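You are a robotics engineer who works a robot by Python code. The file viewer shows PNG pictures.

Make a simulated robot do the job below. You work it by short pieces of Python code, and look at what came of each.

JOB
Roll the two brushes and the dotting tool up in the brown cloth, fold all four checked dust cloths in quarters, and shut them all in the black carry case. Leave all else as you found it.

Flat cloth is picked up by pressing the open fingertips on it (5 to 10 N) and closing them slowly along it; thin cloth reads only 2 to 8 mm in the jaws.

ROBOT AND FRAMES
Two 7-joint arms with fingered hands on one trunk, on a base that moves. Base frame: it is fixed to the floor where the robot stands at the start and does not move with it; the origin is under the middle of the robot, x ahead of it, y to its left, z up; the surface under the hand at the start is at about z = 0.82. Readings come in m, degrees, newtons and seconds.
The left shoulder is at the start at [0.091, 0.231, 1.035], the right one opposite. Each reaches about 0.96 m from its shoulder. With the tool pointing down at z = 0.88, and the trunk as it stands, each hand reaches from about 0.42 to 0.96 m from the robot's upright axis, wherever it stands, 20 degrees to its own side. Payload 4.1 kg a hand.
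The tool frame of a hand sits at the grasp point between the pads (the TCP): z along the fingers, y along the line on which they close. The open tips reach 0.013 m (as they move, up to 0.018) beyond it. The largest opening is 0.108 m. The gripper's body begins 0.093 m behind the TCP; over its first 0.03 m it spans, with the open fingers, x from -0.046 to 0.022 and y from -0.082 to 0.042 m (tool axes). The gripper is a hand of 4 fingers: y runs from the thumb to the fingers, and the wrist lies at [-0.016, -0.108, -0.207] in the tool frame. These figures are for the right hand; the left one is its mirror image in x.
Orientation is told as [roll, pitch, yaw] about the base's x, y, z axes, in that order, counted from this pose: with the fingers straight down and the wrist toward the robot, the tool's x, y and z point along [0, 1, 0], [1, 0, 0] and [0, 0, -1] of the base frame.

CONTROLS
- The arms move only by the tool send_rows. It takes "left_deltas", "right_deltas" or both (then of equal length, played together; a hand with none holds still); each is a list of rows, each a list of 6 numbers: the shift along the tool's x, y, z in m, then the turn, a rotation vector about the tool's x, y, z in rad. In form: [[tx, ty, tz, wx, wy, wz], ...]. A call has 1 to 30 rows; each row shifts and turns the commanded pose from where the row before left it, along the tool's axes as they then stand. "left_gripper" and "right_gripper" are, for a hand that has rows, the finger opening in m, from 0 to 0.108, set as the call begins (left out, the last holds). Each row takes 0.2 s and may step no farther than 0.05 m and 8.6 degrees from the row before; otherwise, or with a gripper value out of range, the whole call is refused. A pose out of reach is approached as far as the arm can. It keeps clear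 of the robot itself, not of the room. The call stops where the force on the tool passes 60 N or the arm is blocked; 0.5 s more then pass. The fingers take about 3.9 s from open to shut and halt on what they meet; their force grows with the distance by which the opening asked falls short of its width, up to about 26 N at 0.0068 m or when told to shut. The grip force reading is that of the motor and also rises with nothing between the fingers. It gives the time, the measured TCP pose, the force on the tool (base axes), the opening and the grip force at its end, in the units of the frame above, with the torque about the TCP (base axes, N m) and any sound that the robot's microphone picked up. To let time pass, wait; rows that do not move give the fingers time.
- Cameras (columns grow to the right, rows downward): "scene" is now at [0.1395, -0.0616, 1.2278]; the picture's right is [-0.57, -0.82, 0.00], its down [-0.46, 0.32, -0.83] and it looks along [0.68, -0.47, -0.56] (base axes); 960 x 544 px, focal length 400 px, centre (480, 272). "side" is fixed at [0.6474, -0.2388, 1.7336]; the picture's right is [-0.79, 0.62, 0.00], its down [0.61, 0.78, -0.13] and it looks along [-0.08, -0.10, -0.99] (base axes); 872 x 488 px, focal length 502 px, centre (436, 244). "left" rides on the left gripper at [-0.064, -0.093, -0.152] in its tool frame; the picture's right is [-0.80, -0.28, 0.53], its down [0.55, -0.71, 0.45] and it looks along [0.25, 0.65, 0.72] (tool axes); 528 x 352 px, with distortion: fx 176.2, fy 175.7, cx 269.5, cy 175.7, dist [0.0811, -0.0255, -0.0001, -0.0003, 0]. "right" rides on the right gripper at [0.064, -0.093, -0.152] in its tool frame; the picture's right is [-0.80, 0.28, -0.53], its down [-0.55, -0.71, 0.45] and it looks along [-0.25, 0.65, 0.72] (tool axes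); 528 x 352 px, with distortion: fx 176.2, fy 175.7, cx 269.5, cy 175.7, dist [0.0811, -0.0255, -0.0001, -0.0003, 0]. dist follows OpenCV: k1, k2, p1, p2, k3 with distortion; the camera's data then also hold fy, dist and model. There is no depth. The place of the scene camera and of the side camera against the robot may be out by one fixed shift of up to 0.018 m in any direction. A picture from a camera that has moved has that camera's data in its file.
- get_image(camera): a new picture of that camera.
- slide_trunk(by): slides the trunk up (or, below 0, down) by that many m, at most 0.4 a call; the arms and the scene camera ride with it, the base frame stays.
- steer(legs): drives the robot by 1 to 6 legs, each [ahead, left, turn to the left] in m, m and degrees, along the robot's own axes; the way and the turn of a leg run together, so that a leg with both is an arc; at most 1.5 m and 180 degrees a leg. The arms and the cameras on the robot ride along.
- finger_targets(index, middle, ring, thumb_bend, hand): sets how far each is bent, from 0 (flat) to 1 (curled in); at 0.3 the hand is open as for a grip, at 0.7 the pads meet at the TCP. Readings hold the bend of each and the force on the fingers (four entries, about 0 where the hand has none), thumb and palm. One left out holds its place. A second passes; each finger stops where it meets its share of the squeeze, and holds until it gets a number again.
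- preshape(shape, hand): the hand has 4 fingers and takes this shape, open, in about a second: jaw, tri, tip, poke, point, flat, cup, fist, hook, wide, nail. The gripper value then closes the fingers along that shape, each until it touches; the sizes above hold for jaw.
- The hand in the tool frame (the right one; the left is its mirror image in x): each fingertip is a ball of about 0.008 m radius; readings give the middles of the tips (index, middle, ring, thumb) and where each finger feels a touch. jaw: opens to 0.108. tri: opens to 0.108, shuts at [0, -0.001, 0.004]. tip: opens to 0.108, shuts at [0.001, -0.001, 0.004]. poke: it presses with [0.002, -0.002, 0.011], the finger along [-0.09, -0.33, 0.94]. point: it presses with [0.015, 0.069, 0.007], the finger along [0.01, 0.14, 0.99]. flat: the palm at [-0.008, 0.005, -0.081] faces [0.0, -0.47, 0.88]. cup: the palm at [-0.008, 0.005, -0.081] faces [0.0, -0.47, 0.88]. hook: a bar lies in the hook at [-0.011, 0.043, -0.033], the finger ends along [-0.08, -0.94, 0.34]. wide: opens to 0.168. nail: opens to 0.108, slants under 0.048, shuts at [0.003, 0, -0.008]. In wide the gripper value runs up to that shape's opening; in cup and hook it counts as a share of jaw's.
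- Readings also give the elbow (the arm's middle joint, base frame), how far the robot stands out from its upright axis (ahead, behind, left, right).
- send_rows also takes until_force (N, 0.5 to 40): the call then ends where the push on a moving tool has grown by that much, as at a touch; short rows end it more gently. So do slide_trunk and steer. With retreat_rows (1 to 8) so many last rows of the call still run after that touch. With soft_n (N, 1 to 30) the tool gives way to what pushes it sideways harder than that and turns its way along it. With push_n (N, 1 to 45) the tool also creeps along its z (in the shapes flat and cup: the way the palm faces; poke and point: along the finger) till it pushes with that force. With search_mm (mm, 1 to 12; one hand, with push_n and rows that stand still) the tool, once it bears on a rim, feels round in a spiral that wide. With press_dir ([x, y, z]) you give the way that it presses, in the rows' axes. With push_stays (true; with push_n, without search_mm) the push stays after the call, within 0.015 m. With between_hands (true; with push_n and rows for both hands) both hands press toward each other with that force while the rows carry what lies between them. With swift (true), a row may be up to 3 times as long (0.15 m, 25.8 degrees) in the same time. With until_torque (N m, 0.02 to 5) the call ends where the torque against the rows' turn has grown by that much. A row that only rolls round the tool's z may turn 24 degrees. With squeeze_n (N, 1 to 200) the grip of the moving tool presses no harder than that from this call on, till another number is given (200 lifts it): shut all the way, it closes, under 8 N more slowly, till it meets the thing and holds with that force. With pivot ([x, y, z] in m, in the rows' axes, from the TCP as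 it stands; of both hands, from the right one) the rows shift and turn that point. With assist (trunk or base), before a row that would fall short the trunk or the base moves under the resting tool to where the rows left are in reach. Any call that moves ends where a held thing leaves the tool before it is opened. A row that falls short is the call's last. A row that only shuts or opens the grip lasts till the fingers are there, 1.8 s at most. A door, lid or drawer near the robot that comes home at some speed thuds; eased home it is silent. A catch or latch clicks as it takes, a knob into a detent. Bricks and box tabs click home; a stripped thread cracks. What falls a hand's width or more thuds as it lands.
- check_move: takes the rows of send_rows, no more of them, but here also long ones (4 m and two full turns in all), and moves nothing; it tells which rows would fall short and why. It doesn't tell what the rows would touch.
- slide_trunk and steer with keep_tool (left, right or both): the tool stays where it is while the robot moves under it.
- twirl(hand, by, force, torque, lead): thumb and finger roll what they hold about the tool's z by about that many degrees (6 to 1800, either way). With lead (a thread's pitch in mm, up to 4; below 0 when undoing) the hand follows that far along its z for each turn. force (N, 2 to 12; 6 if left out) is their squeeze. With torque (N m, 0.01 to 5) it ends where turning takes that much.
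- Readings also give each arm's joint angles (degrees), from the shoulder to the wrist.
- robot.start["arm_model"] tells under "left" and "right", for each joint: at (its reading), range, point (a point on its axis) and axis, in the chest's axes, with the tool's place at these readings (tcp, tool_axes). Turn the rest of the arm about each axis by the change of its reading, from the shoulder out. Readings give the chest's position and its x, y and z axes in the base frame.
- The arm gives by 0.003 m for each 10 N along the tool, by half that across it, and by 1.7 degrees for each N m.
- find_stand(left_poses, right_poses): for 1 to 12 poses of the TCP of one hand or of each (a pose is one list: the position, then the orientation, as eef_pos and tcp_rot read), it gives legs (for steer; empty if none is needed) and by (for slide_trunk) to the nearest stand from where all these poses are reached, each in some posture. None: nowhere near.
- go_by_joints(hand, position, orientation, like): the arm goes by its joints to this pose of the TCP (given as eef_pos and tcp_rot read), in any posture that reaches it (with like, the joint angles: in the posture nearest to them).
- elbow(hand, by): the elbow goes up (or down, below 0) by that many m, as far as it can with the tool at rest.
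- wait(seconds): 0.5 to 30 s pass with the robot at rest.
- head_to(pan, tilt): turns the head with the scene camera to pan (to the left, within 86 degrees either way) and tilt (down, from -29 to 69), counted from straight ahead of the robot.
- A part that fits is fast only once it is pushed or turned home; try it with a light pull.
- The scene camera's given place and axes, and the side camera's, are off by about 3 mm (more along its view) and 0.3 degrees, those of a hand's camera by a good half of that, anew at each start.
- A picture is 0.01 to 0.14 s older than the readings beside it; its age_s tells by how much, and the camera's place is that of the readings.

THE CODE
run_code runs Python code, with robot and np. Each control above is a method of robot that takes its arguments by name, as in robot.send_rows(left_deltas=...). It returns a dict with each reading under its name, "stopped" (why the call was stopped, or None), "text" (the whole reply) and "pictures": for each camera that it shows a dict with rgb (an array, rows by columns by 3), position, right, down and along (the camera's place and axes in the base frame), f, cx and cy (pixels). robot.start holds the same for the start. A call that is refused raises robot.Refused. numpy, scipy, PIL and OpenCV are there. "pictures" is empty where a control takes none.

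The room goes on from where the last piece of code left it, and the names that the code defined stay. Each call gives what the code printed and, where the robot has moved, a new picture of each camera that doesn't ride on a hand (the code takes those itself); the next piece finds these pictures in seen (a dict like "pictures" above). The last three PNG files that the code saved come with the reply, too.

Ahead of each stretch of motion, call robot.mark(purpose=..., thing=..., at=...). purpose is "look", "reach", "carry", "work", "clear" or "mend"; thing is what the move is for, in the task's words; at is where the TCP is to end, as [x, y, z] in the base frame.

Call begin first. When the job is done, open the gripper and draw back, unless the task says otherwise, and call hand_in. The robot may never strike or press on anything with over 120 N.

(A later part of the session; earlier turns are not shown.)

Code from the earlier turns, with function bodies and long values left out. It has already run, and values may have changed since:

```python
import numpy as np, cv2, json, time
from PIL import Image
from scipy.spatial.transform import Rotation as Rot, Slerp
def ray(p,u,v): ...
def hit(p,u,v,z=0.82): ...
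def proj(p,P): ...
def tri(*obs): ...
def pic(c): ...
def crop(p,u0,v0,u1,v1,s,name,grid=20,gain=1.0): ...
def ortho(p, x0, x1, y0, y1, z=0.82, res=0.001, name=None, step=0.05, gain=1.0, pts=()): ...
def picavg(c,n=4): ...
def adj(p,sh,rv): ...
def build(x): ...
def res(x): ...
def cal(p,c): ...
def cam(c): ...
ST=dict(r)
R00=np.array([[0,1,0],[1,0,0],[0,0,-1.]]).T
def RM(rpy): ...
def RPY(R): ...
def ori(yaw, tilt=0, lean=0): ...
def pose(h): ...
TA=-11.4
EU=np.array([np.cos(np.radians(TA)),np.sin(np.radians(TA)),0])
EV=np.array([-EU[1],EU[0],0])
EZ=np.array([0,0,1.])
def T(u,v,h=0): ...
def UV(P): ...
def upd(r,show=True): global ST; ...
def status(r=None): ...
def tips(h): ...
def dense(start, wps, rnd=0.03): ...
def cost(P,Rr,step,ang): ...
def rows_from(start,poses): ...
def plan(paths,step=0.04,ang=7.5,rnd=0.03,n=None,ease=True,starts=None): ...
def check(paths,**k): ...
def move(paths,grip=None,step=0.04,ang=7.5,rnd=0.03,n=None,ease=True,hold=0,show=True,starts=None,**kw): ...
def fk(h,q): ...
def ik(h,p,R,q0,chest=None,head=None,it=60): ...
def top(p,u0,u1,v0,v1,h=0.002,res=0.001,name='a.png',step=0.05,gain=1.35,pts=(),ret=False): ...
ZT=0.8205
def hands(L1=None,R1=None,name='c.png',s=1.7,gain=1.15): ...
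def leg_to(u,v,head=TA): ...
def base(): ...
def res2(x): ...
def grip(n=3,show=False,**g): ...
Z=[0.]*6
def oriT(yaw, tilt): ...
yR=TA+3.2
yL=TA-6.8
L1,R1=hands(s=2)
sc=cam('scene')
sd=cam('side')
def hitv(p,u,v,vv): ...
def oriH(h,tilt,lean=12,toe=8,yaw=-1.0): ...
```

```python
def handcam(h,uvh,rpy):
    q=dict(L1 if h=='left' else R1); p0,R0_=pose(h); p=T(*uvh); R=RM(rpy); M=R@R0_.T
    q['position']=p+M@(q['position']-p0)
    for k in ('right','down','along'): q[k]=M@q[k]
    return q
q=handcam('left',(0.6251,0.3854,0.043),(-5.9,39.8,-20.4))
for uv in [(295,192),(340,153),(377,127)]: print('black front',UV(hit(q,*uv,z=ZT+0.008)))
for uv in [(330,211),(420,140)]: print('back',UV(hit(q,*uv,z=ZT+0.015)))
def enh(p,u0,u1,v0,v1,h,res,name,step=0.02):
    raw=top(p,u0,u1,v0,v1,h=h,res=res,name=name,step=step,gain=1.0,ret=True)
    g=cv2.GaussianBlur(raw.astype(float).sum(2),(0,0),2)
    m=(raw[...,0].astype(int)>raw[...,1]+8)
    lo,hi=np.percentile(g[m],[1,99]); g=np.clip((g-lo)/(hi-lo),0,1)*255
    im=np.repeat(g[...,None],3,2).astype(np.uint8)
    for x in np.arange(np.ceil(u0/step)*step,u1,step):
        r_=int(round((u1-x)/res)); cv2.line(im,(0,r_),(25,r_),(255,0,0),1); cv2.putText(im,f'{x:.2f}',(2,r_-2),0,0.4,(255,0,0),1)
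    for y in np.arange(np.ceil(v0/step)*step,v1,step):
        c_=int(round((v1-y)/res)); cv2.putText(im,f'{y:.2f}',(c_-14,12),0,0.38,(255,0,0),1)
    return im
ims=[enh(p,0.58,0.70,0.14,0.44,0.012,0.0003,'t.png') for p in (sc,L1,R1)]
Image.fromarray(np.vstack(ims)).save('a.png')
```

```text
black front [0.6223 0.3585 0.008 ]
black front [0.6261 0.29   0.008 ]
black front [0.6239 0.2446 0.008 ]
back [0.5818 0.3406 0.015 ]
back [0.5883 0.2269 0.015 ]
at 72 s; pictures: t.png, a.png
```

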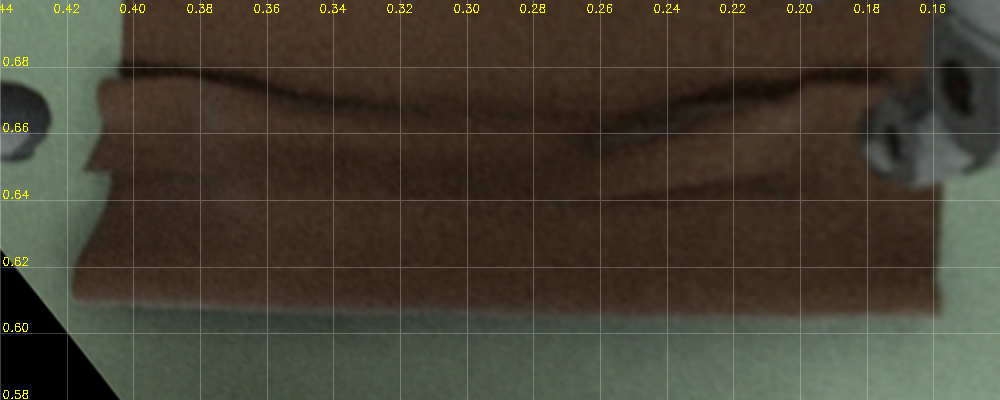

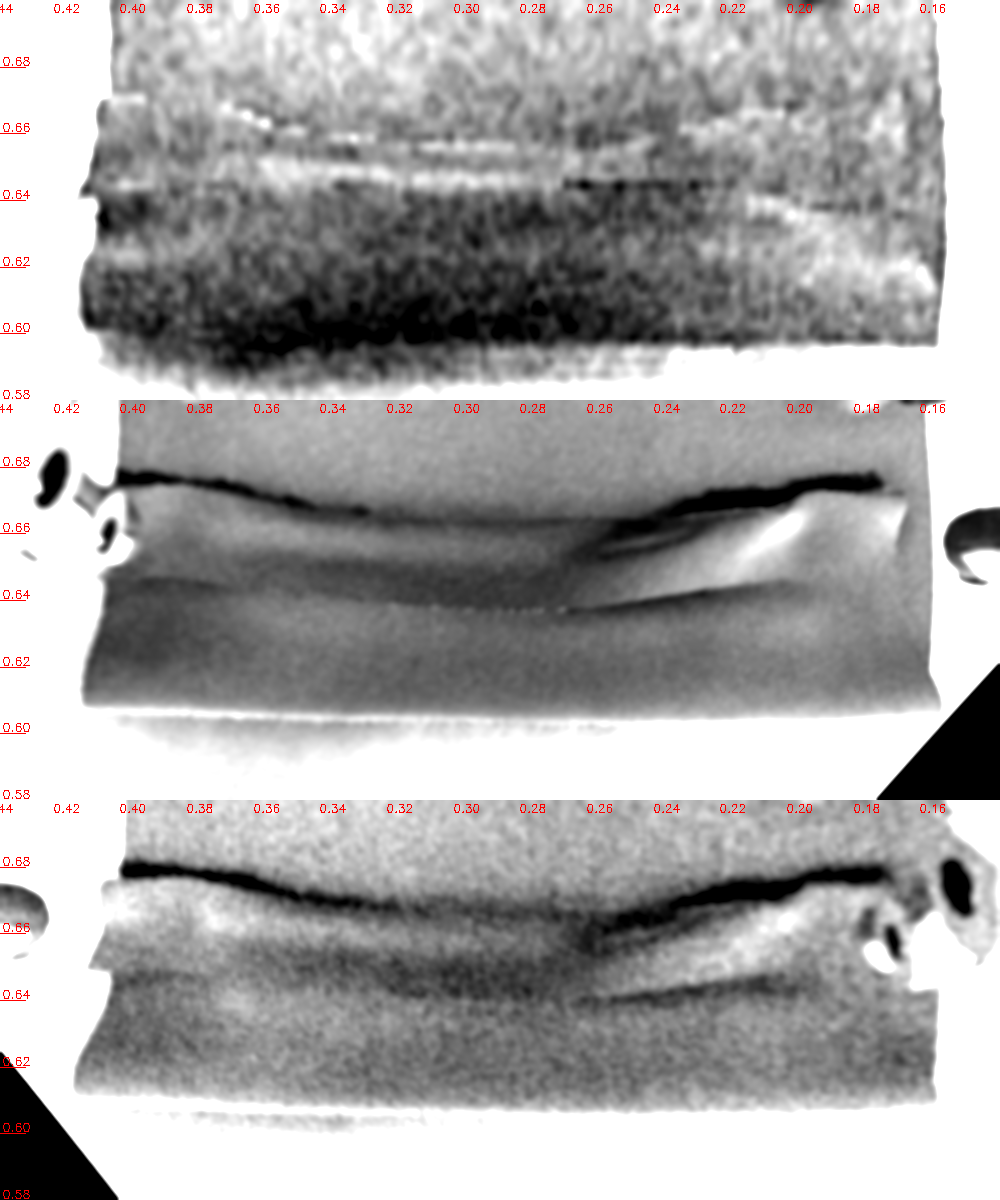

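```python
robot.mark(purpose='reach',thing='the bundle of tools in the brown cloth',at=T(0.6255,0.303,0.014).tolist())
yR=TA-1.2
paths={'right':[(T(0.66,0.215,0.062),oriT(yR+2,20)),(T(0.6255,0.30,0.052),oriT(yR,2)),(T(0.6255,0.303,0.034),oriT(yR,0))],
       'left':[(T(0.68,0.45,0.065),ori(TA-20,15)),(T(0.68,0.50,0.055),ori(TA-50,-10)),(T(0.68,0.50,0.05),ori(TA-60,-20))]}
c=check(paths,step=0.03)
if 'every row' in c['text']:
    r=move(paths,step=0.03,grip={'right':0.046}); print(ST['left_joint angles'],ST['right_joint angles']); print(tips('right'))
L1,R1=hands(s=2)
top(R1,0.56,0.72,0.14,0.44,h=0.008,res=0.0004,name='a.png',step=0.02,gain=2)
```

```text
11 rows: left hand would fall short: row 7, 8, 9, 10 (row 7: joint 7 at its end (1 is at the shoulder); short by 0.007 m and 6.0 degrees; another posture of the arm reaches the last pose; with assist the robot looks for a place from which the rows are in reach)
left fingertips at the last pose, as now bent (base frame): [[0.765, 0.332, 0.875], [0.782, 0.338, 0.875], [0.799, 0.345, 0.879], [0.76, 0.376, 0.86]]
right fingertips at the last pose, as now bent (base frame): [[0.698, 0.178, 0.85], [0.694, 0.159, 0.85], [0.69, 0.143, 0.854], [0.65, 0.179, 0.851]]
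at 72 s; pictures: scene, side, c.png, a.png
```

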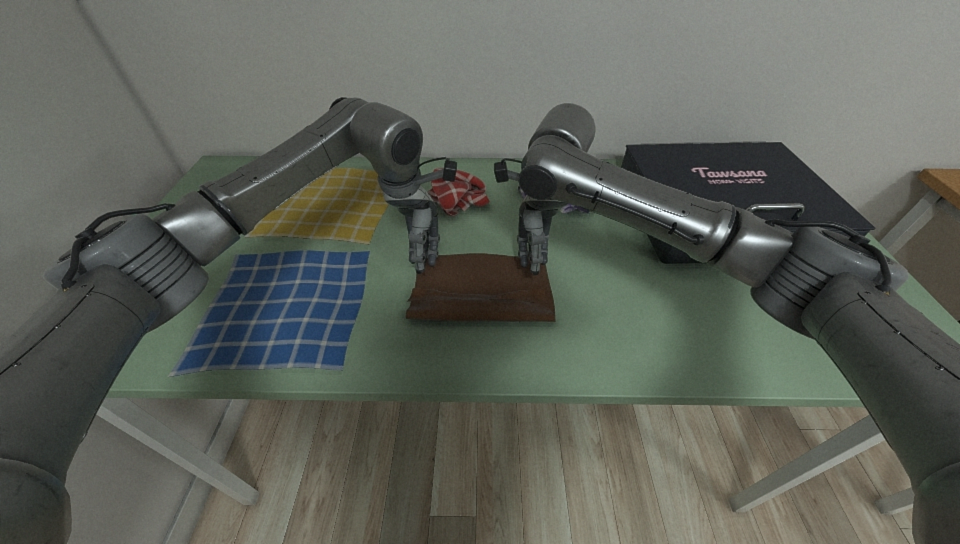

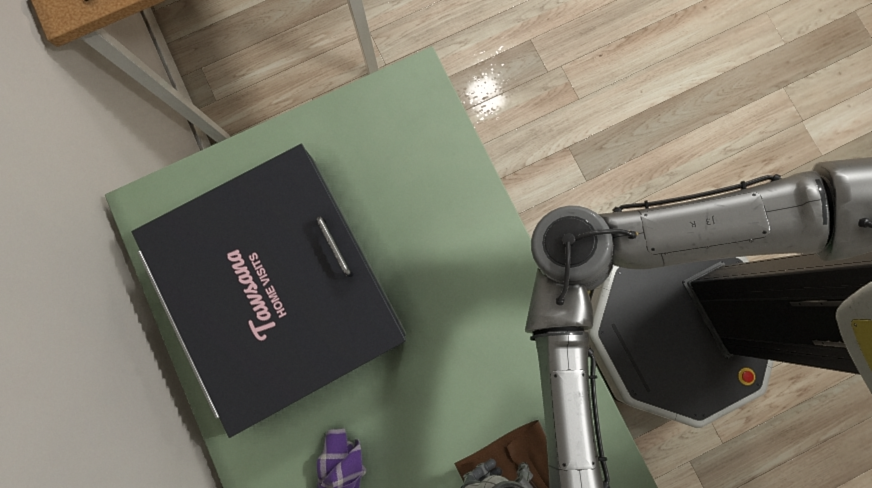

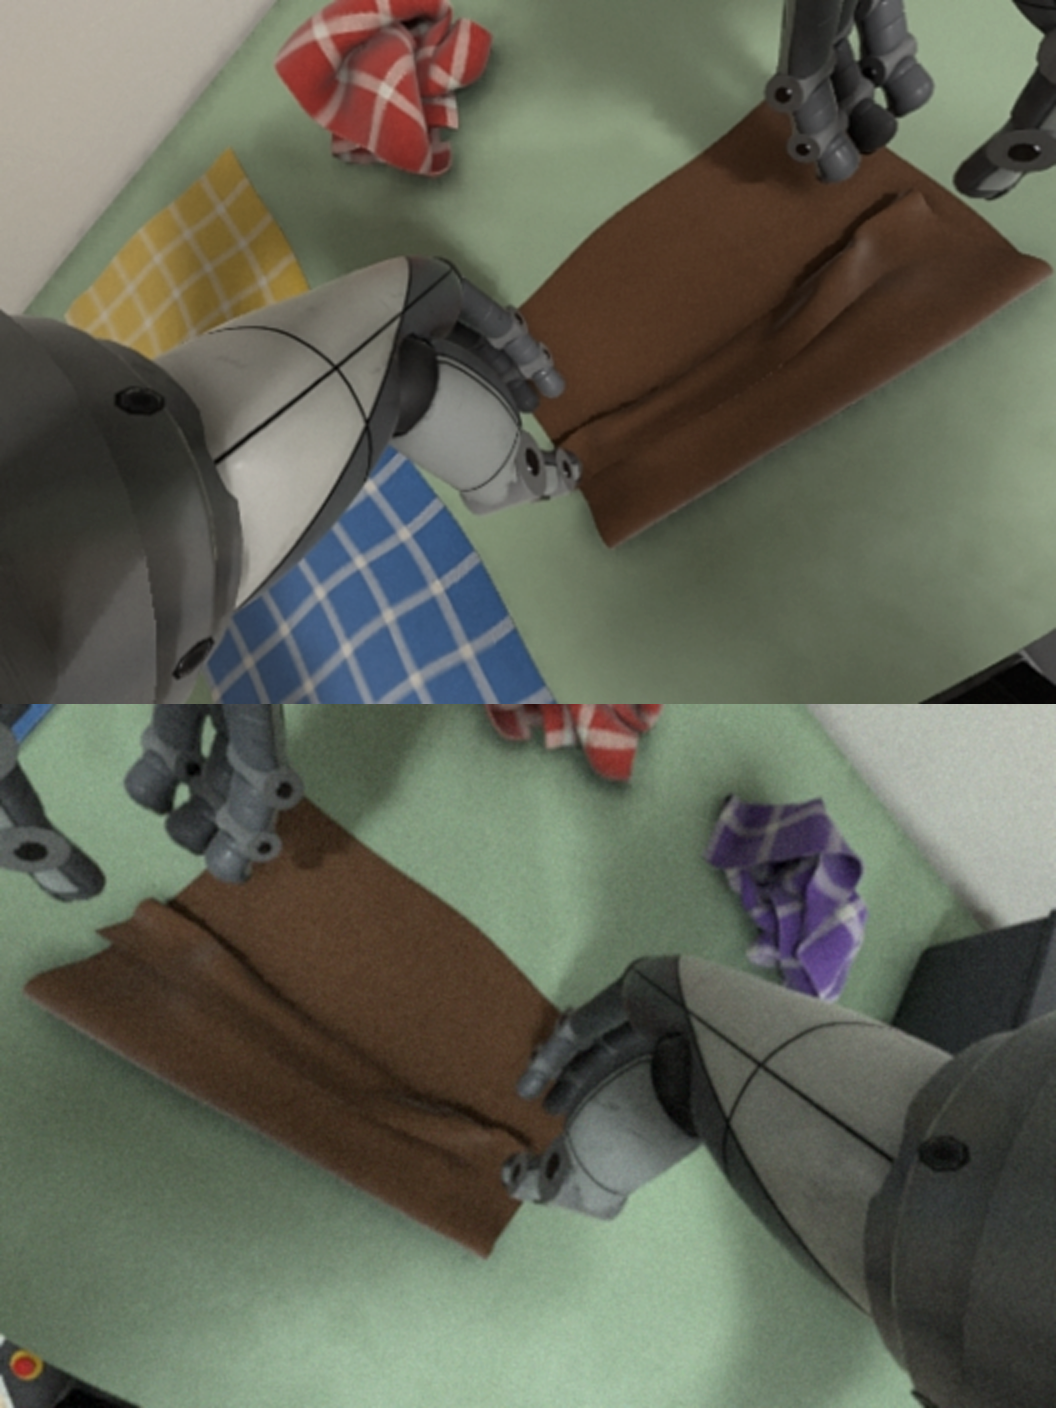

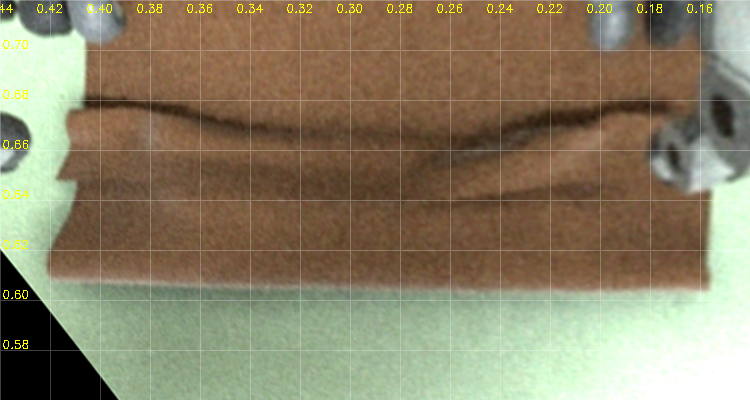

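```python
paths={'right':[(T(0.66,0.215,0.062),oriT(yR+2,20)),(T(0.6255,0.30,0.052),oriT(yR,2)),(T(0.6255,0.303,0.034),oriT(yR,0))],
       'left':[(T(0.68,0.45,0.062),ori(TA-15,15)),(T(0.67,0.51,0.055),ori(TA-27,0)),(T(0.67,0.52,0.05),ori(TA-30,-5))]}
c=check(paths,step=0.03)
if 'every row' in c['text']:
    r=move(paths,step=0.03,grip={'right':0.046}); print(ST['left_joint angles'],ST['right_joint angles']); print(tips('right'))
L1,R1=hands(s=2)
top(R1,0.56,0.72,0.14,0.44,h=0.008,res=0.0004,name='a.png',step=0.02,gain=2)
```

```text
8 rows: every row is in reach
left fingertips at the last pose, as now bent (base frame): [[0.772, 0.357, 0.869], [0.784, 0.37, 0.869], [0.796, 0.384, 0.873], [0.744, 0.394, 0.866]]
right fingertips at the last pose, as now bent (base frame): [[0.698, 0.178, 0.851], [0.694, 0.159, 0.851], [0.69, 0.143, 0.855], [0.65, 0.179, 0.851]]
t 74.2 stopped: None
  l uvh [0.6705 0.5212 0.0505] rpy [-0.1, -5.5, -41.5] F [-2.1, -0.7, 0.5] w 0.0288 g 0.0 ff [0.0, 0.1, 0.0, 0.0, 0.0, 0.0]
  r uvh [0.626  0.3033 0.0341] rpy [-0.2, -0.2, -12.7] F [1.5, 1.3, 0.3] w 0.0446 g 0.1 ff [0.0, 0.0, 0.0, 0.1, 0.0, 0.0]
  > left joints allow a turn about the tool's z of: [0.0, -350.0]
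  > right joints allow a turn about the tool's z of: [70.0, -260.0]
[36.5, 61.1, -36.2, 100.1, -115.3, 52.0, -172.2] [56.0, 25.3, -72.2, 113.3, 22.9, -97.4, 90.7]
[[0.6575 0.3111 0.0302]
 [0.657  0.2923 0.0302]
 [0.6567 0.2755 0.0344]
 [0.5949 0.3013 0.0307]]
at 74 s; pictures: scene, side, c.png, a.png
```

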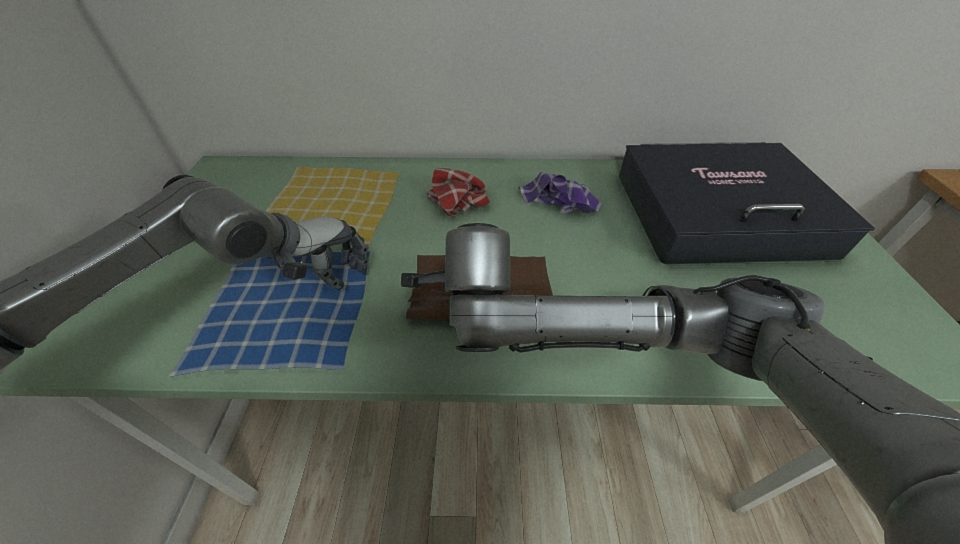

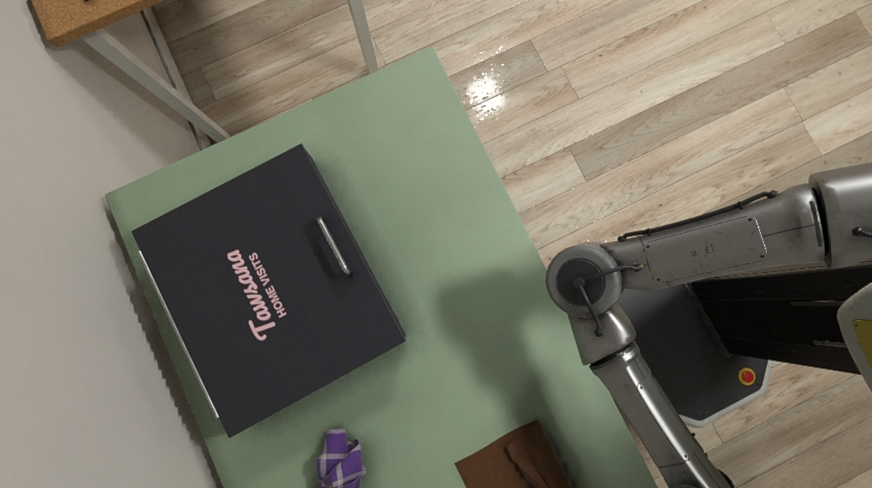

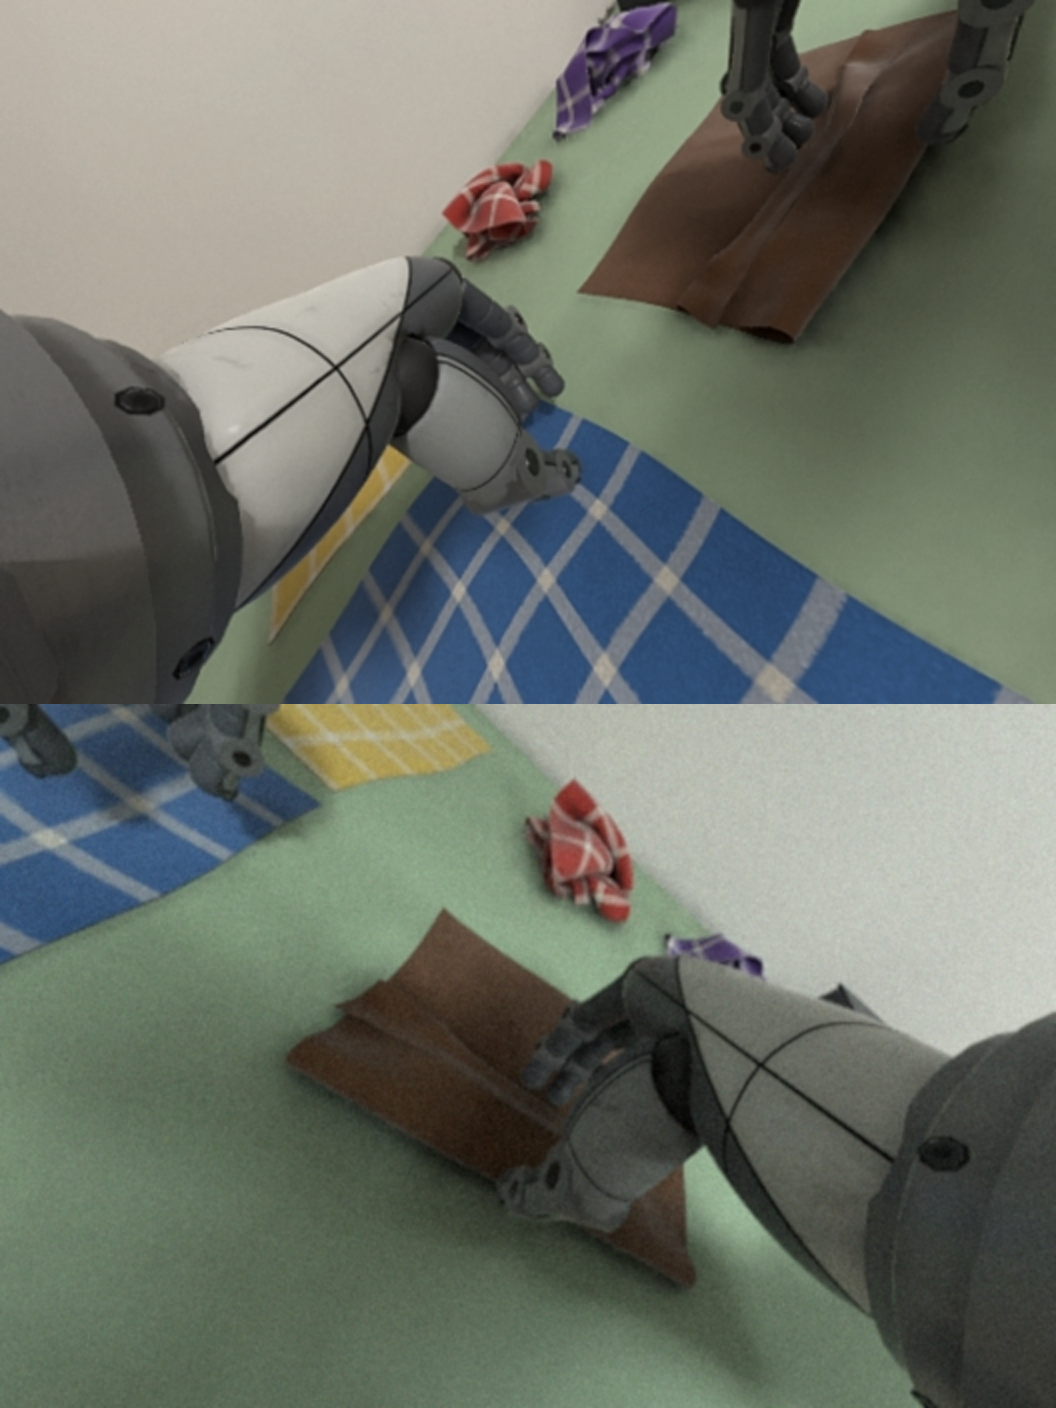

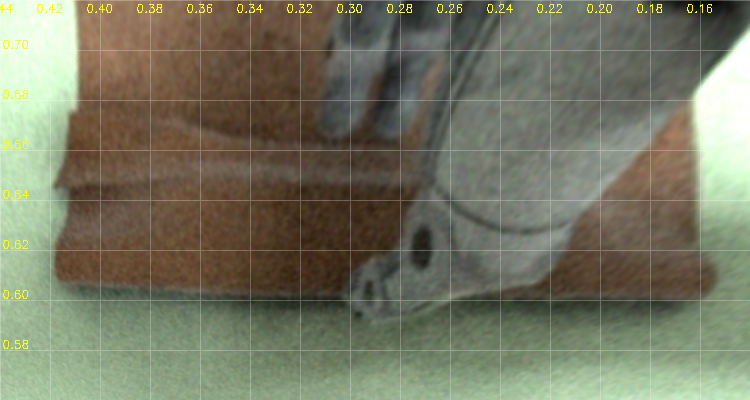

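```python
r=move({'right':[(T(0.6255,0.303,0.0122),oriT(yR,0))]},step=0.006,hold=1); print(tips('right'))
robot.mark(purpose='work',thing='the bundle of tools in the brown cloth',at=T(0.67,0.303,0.02).tolist())
def view(tag=''):
    L1=cam('left');R1=cam('right')
    a=cv2.resize(L1['rgb'][0:200,260:528],None,fx=3.5,fy=3.5,interpolation=cv2.INTER_CUBIC)
    b=cv2.resize(R1['rgb'][80:320,110:378],None,fx=3.5,fy=3.5,interpolation=cv2.INTER_CUBIC)
    Image.fromarray(np.clip(np.vstack([a,b])*1.6,0,255).astype(np.uint8)).save(f'v{tag}.png'); return L1,R1
view('0')
r=upd(robot.send_rows(right_deltas=[[0,0.0012,0,0,0,0]]*4+[Z]*2,right_gripper=0.018,squeeze_n=10)); print(tips('right'))
L1,R1=view('1')
```

```text
t 75.4 stopped: None
  l uvh [0.6702 0.5214 0.0507] rpy [-0.1, -5.5, -41.4] F [-2.4, -0.5, 0.4] w 0.0288 g 0.0 ff [0.0, 0.1, 0.0, 0.0, 0.0, 0.1]
  r uvh [0.6258 0.304  0.0134] rpy [0.3, -0.2, -12.7] F [-0.5, 2.0, 1.1] w 0.0446 g 0.0 ff [0.0, 0.0, 0.0, 0.0, 0.0, 0.0]
  > right joints allow a turn about the tool's z of: [30.0, -250.0]
[[0.6573 0.3118 0.0096]
 [0.6553 0.293  0.0097]
 [0.6564 0.2762 0.0135]
 [0.5946 0.302  0.01  ]]
t 78.9 stopped: None
  l uvh [0.6701 0.5212 0.0508] rpy [-0.1, -5.5, -41.4] F [-2.6, 0.2, -0.1] w 0.0288 g 0.1 ff [0.0, 0.0, 0.0, 0.0, 0.1, 0.0]
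  r uvh [0.6305 0.3037 0.0135] rpy [0.3, -0.1, -12.7] F [-1.2, 0.7, 4.9] w 0.0264 g 8.4 ff [0.0, 0.0, 0.0, 0.0, 1.7, 0.0]
  > right joints allow a turn about the tool's z of: [80.0, -250.0]
[[0.6506 0.3109 0.0095]
 [0.652  0.2943 0.0094]
 [0.6503 0.276  0.0136]
 [0.6106 0.3031 0.0107]]
at 80 s; pictures: scene, side, v0.png, v1.png
```

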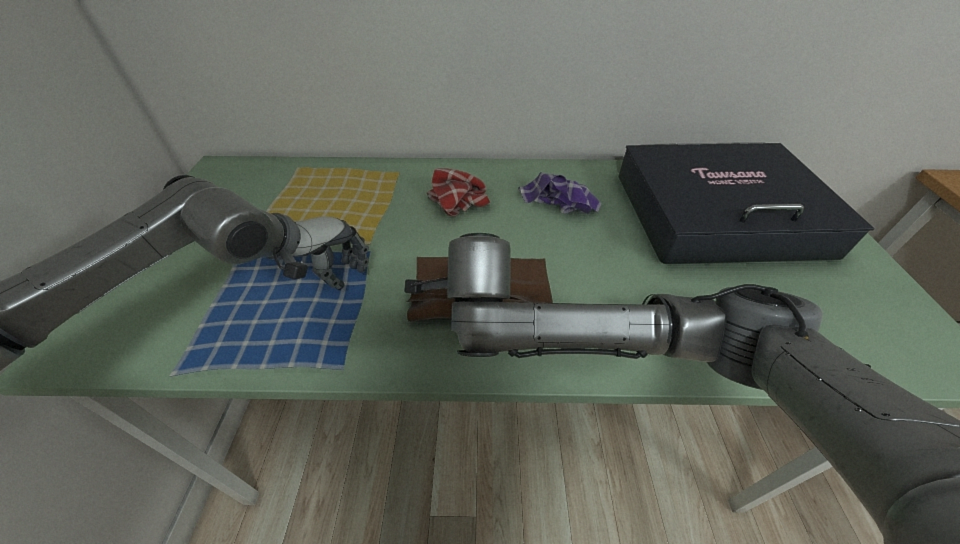

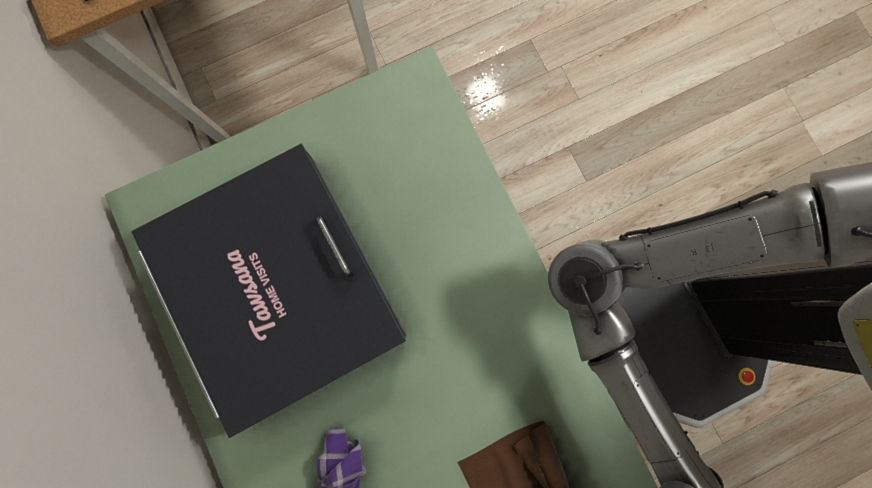

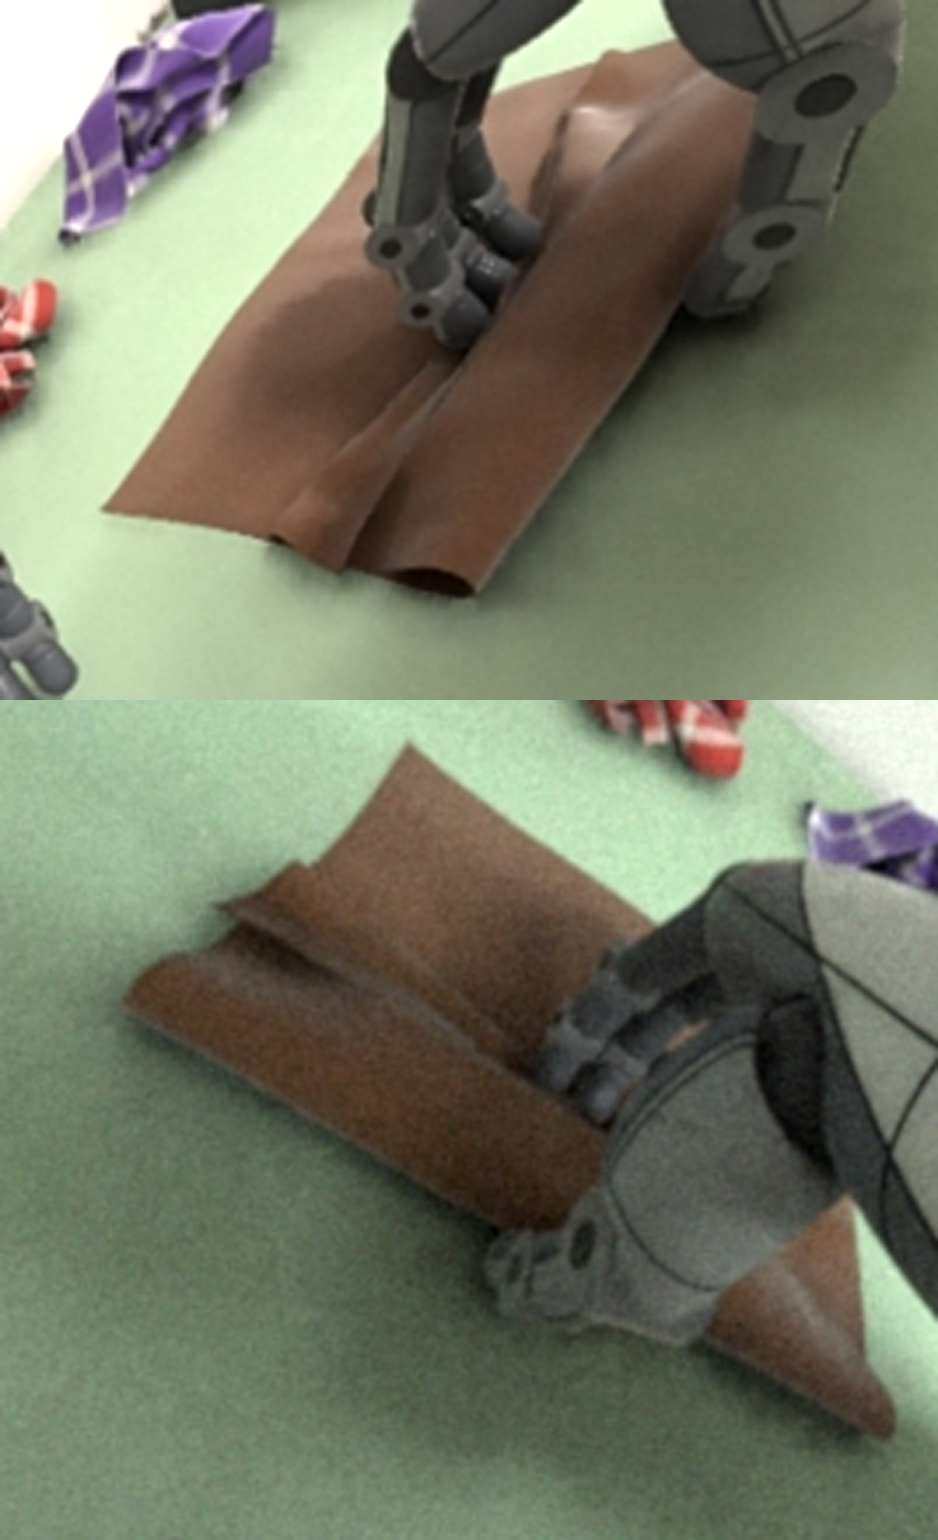

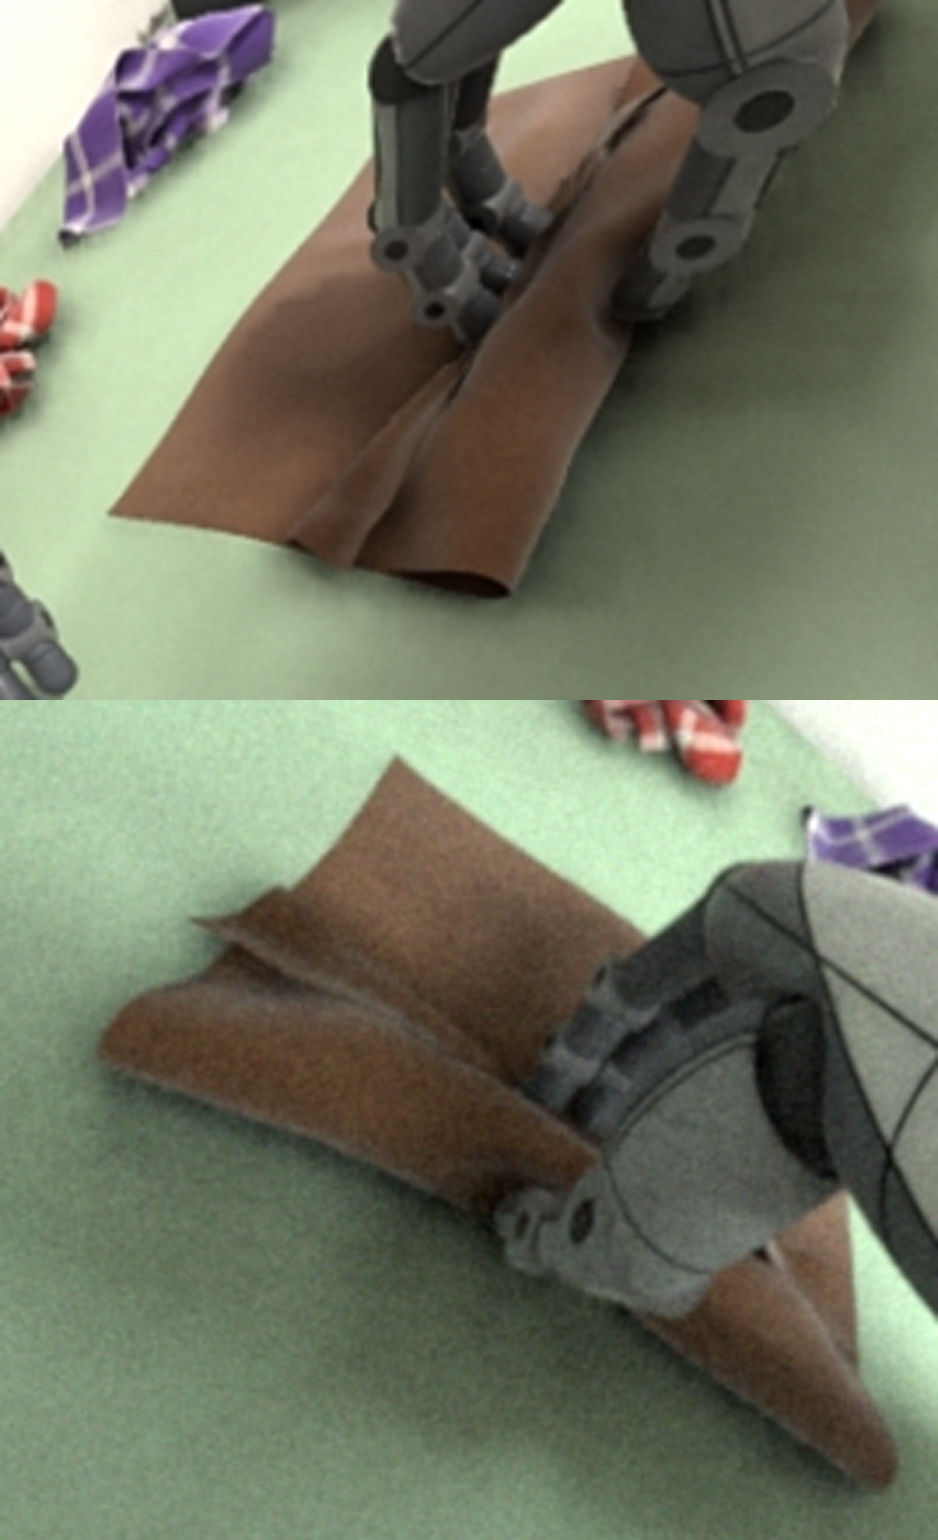

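```python
def arc(h,piv,t0,t1,p0,dp,n,yaw):
    out=[]
    for f in np.linspace(0,1,n+1)[1:]:
        Q=Rot.from_rotvec(np.radians((t1-t0)*f)*EV).as_matrix()
        out.append((piv+Q@(p0-piv)+f*np.asarray(dp),oriT(yaw,t0+(t1-t0)*f)))
    return out
p0=pose('right')[0]
wp=arc('right',T(0.651,0.303,0.0095),0,50,p0,0.005*EZ+0.003*EU,10,yR)
c=check({'right':wp},ang=4,rnd=0)
r=move({'right':wp},ang=4,rnd=0); print(tips('right'))
L1,R1=view('1')
sc=cam('scene'); crop(sc,380,230,600,380,5,'a.png',gain=2)
```

```text
14 rows: every row is in reach
right fingertips at the last pose, as now bent (base frame): [[0.702, 0.176, 0.834], [0.698, 0.158, 0.835], [0.697, 0.141, 0.838], [0.676, 0.173, 0.865]]
t 85.6 stopped: None
  l uvh [0.6704 0.5213 0.0506] rpy [-0.1, -5.5, -41.4] F [-2.7, -0.3, -0.6] w 0.0288 g 0.0 ff [0.1, 0.0, 0.0, 0.1, 0.0, 0.0]
  r uvh [0.6439 0.3037 0.0315] rpy [-1.8, 50.0, -13.5] F [-0.8, 3.1, -1.5] w 0.0136 g 0.6 ff [0.0, 0.0, 0.0, 0.0, 0.0, 0.0]
  > right joints allow a turn about the tool's z of: [50.0, -90.0]
[[0.6494 0.3124 0.0191]
 [0.6495 0.2929 0.0176]
 [0.6541 0.2764 0.0201]
 [0.6319 0.3037 0.041 ]]
at 86 s; pictures: scene, side, v1.png, a.png
```

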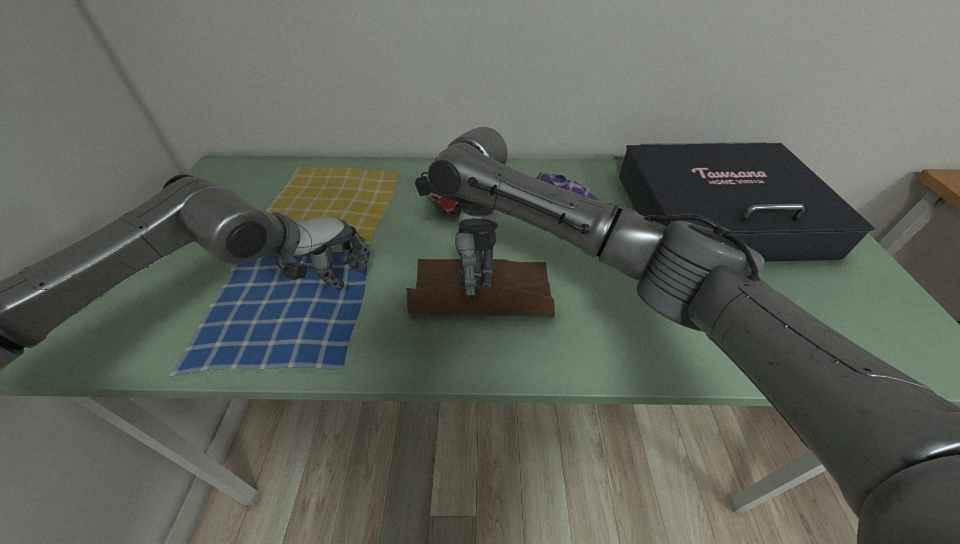

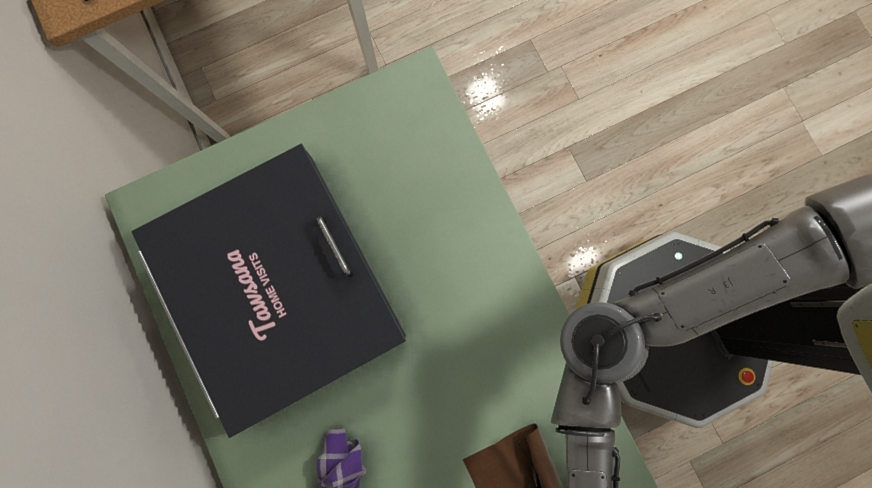

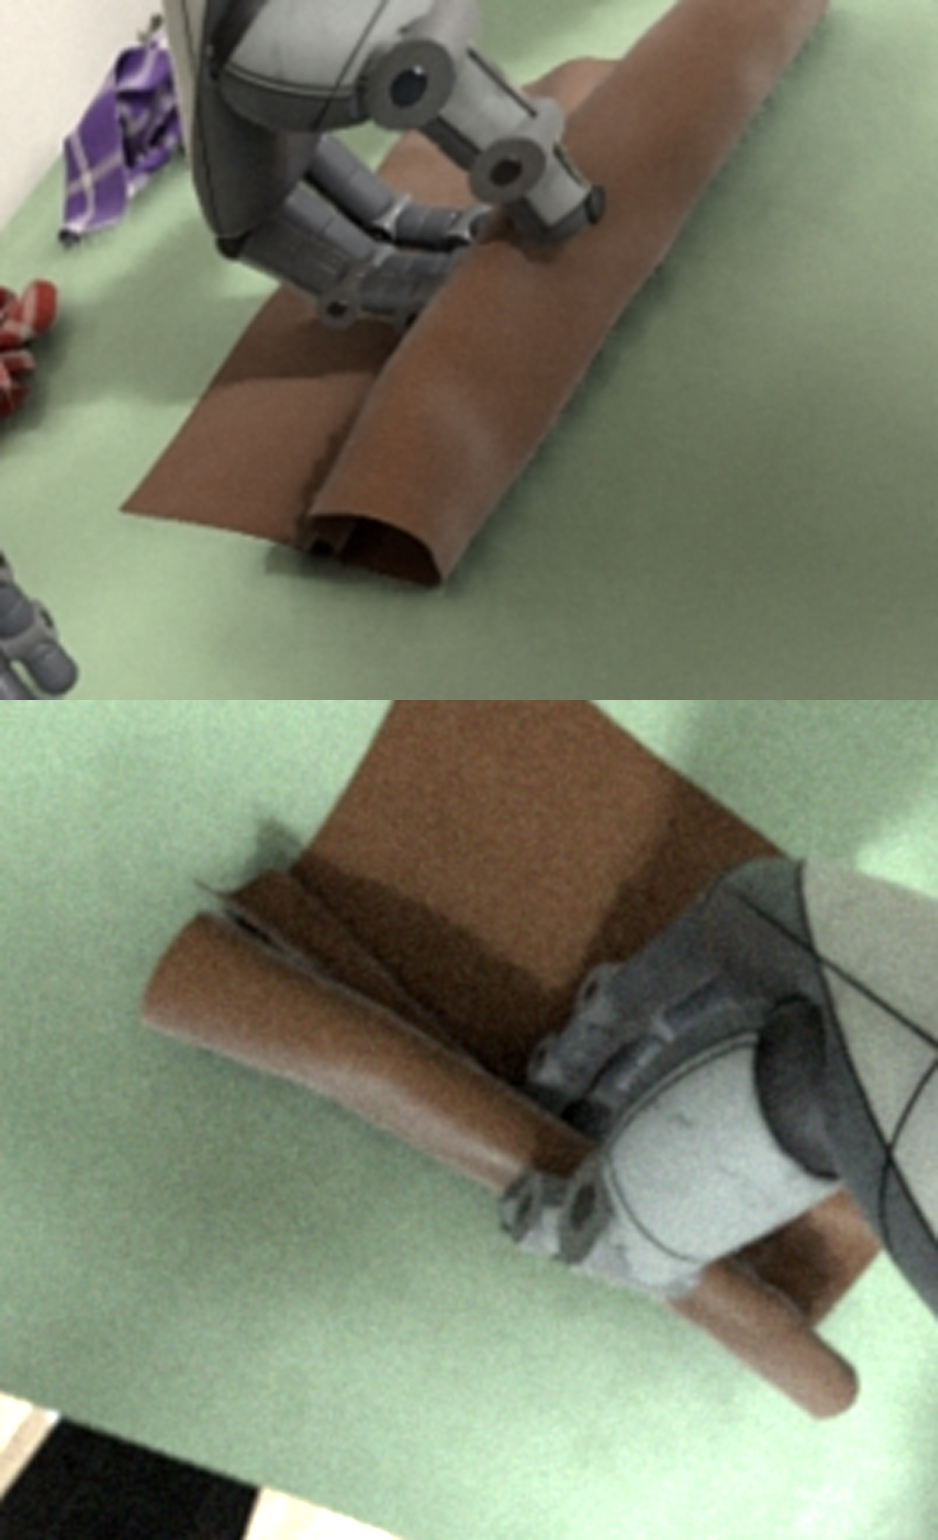

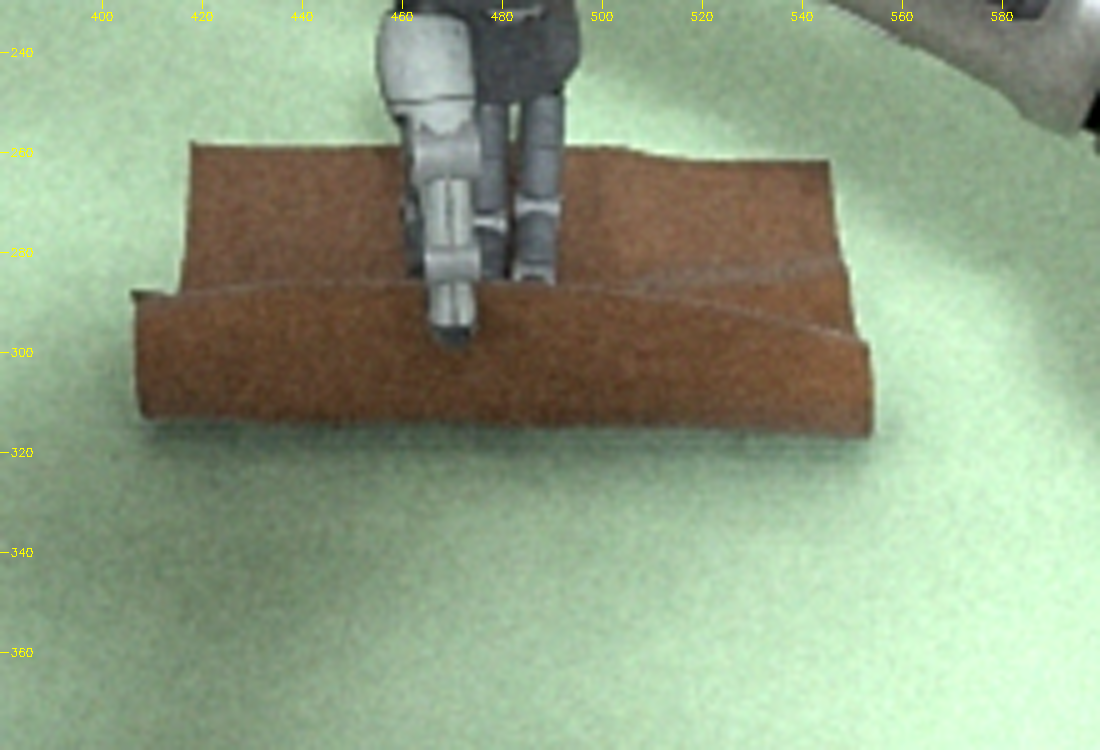

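```python
grip(n=2,right=0,squeeze_n=8,show=True); print(tips('right'))
p0=pose('right')[0]
r=move({'right':[(p0+0.012*EU+0.001*EZ,oriT(yR,52)),(p0+0.026*EU-0.005*EZ,oriT(yR,52))]},step=0.005); print(tips('right'))
L1,R1=view('1')
sc=cam('scene'); crop(sc,380,230,600,380,5,'a.png',gain=2)
```

```text
t 86.9 stopped: None
  l uvh [0.6705 0.5213 0.0505] rpy [-0.1, -5.5, -41.4] F [-2.6, -0.4, -0.2] w 0.0288 g 0.0 ff [0.1, 0.1, 0.1, 0.0, 0.0, 0.1]
  r uvh [0.6441 0.3037 0.0313] rpy [-1.9, 49.9, -13.5] F [-0.8, 3.5, -1.1] w 0.0112 g 8.1 ff [0.0, 0.1, 0.0, 0.0, 0.2, 0.0]
  > right joints allow a turn about the tool's z of: [50.0, -90.0]
[[0.6481 0.3122 0.0201]
 [0.6493 0.2935 0.0196]
 [0.6535 0.2765 0.0201]
 [0.6366 0.305  0.0372]]
t 89.2 stopped: None
  l uvh [0.6705 0.5213 0.0506] rpy [-0.1, -5.5, -41.4] F [-2.7, -0.7, -0.7] w 0.0288 g 0.1 ff [0.0, 0.0, 0.0, 0.0, 0.0, 0.0]
  r uvh [0.6707 0.3039 0.0258] rpy [-1.5, 51.8, -13.3] F [-1.4, 3.5, -2.1] w 0.0071 g 8.3 ff [0.1, 0.1, 0.1, 0.1, 0.3, 0.0]
  > right joints allow a turn about the tool's z of: [30.0, -60.0]
[[0.6731 0.3119 0.0159]
 [0.6736 0.2944 0.017 ]
 [0.6776 0.2761 0.0157]
 [0.6652 0.3052 0.0304]]
at 89 s; pictures: scene, side, v1.png, a.png
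```

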